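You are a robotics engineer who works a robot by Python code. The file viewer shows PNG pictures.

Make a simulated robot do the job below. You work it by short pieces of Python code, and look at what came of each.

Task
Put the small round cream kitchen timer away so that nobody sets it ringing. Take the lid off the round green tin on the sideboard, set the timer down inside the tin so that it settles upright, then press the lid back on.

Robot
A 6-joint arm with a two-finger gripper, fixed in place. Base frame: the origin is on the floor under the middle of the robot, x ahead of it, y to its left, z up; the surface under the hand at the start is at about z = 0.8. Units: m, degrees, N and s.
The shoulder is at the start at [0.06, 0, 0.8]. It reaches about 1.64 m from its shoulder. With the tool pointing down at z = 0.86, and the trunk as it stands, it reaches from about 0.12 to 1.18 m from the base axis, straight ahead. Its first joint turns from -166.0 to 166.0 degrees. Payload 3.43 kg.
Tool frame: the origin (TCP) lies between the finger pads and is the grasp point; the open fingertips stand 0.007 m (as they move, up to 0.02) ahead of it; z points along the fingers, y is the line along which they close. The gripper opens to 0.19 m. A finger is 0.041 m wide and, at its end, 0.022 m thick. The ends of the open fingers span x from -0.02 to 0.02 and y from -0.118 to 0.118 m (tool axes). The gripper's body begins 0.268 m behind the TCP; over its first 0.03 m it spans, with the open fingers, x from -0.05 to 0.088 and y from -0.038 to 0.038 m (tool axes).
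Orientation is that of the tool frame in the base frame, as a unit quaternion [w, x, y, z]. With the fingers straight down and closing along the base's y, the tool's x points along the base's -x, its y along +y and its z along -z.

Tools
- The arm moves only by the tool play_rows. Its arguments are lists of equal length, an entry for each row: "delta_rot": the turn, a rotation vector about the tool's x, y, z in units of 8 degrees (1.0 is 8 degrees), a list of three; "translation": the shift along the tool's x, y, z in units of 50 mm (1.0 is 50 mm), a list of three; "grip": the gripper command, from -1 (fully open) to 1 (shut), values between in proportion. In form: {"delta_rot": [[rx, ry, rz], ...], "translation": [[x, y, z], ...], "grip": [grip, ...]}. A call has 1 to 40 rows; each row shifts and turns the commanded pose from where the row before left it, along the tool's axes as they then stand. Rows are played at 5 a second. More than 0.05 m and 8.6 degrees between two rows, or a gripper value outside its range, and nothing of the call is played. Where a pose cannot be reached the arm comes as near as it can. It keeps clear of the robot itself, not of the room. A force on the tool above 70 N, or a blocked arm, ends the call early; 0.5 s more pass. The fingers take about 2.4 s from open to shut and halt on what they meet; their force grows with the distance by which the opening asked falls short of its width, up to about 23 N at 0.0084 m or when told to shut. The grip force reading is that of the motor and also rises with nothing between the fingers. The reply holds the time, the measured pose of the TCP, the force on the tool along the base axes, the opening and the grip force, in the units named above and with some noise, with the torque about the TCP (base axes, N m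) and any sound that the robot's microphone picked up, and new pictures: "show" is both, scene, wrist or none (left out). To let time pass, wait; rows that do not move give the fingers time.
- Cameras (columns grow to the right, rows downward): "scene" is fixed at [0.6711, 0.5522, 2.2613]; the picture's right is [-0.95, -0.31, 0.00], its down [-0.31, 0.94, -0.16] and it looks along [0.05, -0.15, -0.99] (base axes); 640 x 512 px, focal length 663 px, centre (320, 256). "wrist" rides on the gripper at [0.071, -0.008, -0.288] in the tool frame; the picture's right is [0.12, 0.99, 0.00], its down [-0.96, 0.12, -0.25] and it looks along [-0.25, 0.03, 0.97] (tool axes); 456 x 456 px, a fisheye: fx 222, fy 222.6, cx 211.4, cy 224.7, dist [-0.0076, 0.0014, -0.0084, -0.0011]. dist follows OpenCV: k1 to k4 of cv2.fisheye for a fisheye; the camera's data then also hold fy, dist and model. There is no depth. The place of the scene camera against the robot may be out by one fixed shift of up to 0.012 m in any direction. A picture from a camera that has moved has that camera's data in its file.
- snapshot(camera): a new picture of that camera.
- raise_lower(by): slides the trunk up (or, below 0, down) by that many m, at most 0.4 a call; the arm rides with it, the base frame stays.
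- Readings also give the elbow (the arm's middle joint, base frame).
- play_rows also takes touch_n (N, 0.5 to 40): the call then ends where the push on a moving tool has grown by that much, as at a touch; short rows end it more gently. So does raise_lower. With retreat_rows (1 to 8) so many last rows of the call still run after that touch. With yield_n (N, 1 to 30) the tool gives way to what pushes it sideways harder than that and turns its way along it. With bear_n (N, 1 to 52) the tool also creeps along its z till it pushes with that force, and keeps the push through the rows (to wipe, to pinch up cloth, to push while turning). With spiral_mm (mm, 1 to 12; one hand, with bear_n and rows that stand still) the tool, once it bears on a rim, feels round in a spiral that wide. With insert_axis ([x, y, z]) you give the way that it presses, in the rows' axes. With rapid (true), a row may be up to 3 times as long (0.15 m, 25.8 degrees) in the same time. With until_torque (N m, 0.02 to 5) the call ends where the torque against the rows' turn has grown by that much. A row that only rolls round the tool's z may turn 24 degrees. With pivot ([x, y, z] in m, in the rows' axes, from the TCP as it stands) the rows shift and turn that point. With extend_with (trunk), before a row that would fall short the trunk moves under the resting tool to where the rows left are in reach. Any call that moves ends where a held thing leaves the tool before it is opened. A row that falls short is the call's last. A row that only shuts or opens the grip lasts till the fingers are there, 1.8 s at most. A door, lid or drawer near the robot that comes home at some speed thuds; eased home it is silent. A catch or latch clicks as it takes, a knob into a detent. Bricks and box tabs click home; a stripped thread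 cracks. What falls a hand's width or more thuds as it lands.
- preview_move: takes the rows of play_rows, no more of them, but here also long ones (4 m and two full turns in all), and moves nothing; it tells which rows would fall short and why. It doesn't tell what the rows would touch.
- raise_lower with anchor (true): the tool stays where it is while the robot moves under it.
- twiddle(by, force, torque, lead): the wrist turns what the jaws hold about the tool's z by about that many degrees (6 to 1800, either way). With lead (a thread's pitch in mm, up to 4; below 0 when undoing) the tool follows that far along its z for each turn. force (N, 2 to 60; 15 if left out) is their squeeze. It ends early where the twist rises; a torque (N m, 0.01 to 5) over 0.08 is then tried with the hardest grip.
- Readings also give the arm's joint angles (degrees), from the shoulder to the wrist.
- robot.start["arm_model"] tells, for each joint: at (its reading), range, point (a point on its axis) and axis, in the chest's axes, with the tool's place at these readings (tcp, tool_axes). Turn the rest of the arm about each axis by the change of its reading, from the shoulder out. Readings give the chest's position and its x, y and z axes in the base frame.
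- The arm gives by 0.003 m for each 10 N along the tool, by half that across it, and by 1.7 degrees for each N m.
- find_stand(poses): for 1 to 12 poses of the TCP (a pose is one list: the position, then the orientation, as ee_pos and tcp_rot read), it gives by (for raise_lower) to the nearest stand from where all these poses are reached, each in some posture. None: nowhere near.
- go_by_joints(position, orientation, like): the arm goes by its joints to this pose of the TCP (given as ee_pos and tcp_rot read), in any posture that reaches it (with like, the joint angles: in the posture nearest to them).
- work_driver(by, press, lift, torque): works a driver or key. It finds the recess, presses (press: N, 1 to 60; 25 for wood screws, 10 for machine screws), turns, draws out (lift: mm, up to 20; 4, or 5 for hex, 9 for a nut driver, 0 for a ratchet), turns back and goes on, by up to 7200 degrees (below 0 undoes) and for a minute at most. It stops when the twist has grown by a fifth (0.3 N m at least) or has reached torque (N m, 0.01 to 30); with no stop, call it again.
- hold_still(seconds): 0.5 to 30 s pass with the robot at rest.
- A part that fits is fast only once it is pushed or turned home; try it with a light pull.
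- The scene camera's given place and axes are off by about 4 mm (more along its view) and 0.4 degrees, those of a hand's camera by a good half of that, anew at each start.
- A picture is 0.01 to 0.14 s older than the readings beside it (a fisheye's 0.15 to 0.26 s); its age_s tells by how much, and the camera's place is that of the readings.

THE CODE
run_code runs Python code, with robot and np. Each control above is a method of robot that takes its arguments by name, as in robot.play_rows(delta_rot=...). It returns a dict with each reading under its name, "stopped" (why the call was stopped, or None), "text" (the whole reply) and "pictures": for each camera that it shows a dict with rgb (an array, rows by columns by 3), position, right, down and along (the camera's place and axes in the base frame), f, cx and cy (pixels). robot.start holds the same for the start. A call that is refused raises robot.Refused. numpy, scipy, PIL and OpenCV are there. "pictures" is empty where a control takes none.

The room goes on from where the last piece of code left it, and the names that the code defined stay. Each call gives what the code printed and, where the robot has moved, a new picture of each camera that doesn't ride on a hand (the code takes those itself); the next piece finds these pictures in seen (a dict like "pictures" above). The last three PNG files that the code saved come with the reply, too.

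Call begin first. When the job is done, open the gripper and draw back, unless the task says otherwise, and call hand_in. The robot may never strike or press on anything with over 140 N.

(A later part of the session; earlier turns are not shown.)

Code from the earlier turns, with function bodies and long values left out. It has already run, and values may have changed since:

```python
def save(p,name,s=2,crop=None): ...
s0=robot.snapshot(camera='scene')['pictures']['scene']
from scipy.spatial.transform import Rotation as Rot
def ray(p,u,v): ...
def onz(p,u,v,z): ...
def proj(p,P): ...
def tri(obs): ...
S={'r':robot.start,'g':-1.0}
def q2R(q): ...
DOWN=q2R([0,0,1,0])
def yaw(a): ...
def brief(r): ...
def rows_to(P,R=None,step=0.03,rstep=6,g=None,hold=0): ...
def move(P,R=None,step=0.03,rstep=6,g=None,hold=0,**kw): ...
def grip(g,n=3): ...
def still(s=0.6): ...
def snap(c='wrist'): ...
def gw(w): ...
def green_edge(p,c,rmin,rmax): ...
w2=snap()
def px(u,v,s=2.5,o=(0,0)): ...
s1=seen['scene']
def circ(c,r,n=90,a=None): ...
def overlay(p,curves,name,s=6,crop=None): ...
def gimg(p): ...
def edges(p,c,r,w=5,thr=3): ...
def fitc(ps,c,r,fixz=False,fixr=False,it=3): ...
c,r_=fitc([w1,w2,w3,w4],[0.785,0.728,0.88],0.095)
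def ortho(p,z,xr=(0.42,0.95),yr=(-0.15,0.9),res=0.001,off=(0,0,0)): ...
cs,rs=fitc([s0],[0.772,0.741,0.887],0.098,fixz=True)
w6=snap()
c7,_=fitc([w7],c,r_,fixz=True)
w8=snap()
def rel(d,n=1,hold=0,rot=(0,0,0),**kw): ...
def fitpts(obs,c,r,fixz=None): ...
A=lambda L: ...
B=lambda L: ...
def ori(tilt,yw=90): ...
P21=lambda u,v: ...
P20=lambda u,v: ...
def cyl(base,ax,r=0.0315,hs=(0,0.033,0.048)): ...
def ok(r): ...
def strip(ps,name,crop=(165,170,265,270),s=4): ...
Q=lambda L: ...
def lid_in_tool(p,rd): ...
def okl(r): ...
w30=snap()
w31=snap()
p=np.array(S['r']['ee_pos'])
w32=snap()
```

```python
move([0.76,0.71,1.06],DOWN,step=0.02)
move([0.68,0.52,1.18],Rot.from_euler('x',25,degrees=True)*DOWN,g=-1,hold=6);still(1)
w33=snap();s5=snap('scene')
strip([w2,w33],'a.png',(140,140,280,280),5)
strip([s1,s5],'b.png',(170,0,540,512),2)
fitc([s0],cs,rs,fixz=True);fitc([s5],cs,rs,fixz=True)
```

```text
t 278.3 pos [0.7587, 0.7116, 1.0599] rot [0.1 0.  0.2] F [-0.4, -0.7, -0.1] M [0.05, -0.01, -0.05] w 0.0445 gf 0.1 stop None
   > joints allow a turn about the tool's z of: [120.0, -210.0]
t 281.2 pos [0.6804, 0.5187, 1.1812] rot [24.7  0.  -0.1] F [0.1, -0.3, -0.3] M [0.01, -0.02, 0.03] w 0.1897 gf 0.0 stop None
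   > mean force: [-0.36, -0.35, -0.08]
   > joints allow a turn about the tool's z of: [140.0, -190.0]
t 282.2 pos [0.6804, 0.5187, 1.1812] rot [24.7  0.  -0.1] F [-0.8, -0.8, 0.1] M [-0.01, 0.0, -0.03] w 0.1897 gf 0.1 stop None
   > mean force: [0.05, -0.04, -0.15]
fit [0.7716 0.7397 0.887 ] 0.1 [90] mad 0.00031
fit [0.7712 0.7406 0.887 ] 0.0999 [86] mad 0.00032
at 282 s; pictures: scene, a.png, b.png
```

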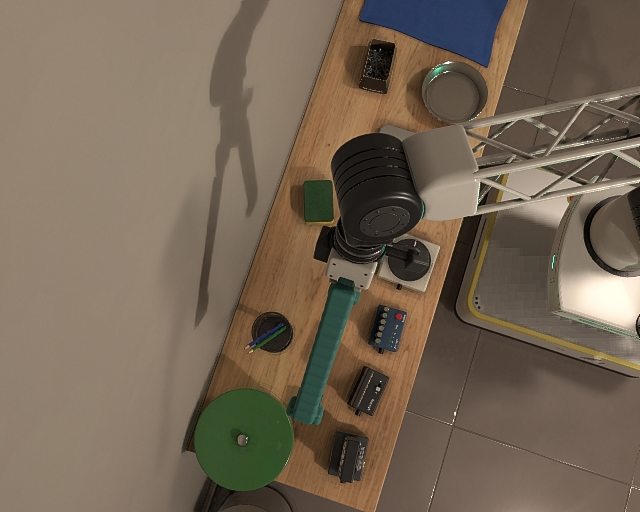

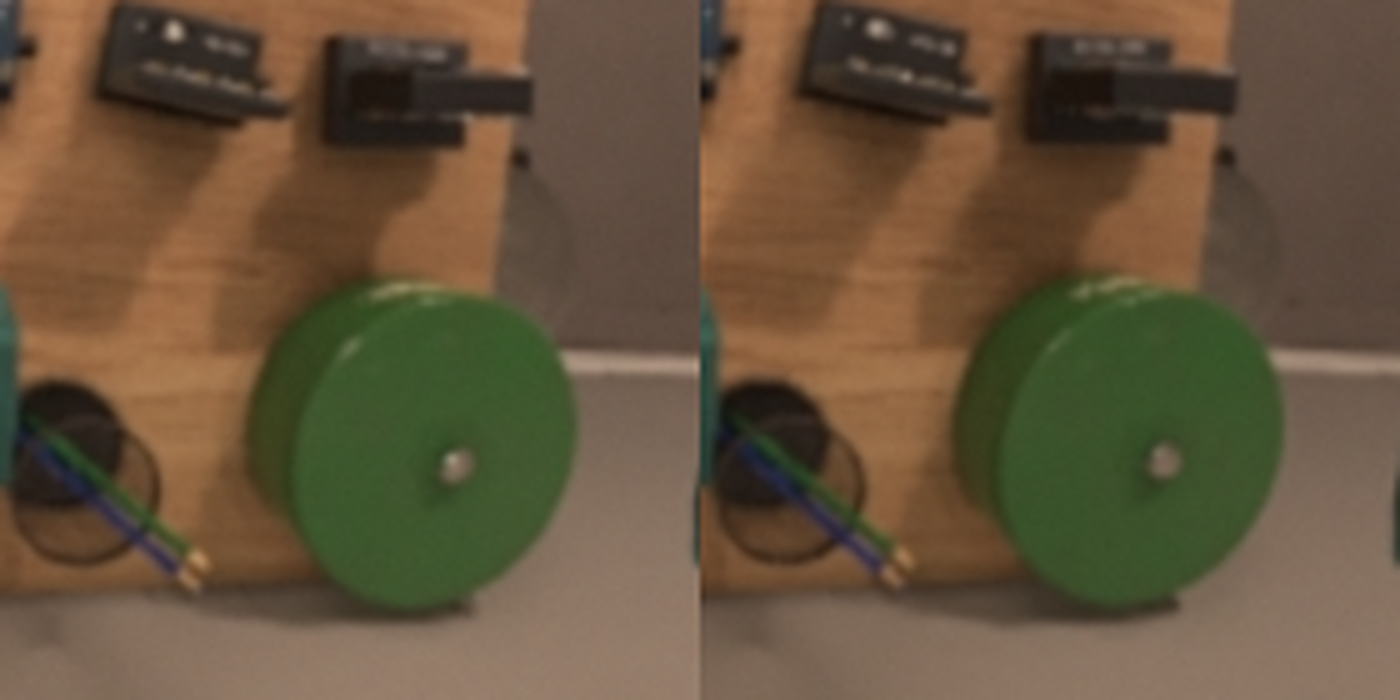

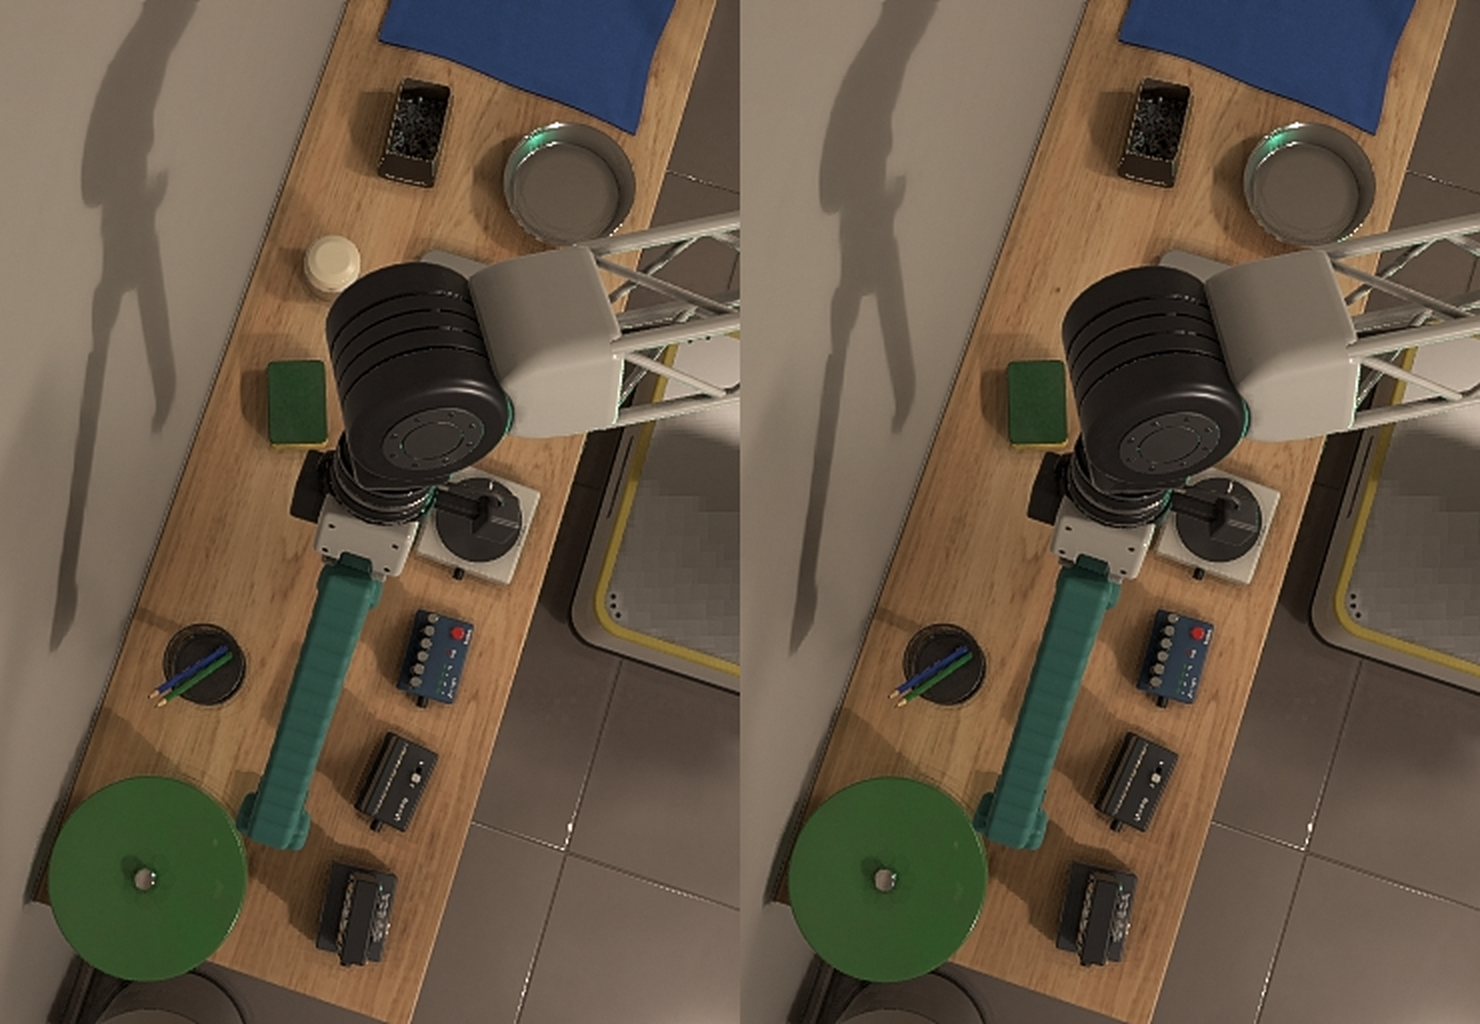

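Request:
hand_in()

```text
Handed in.
```

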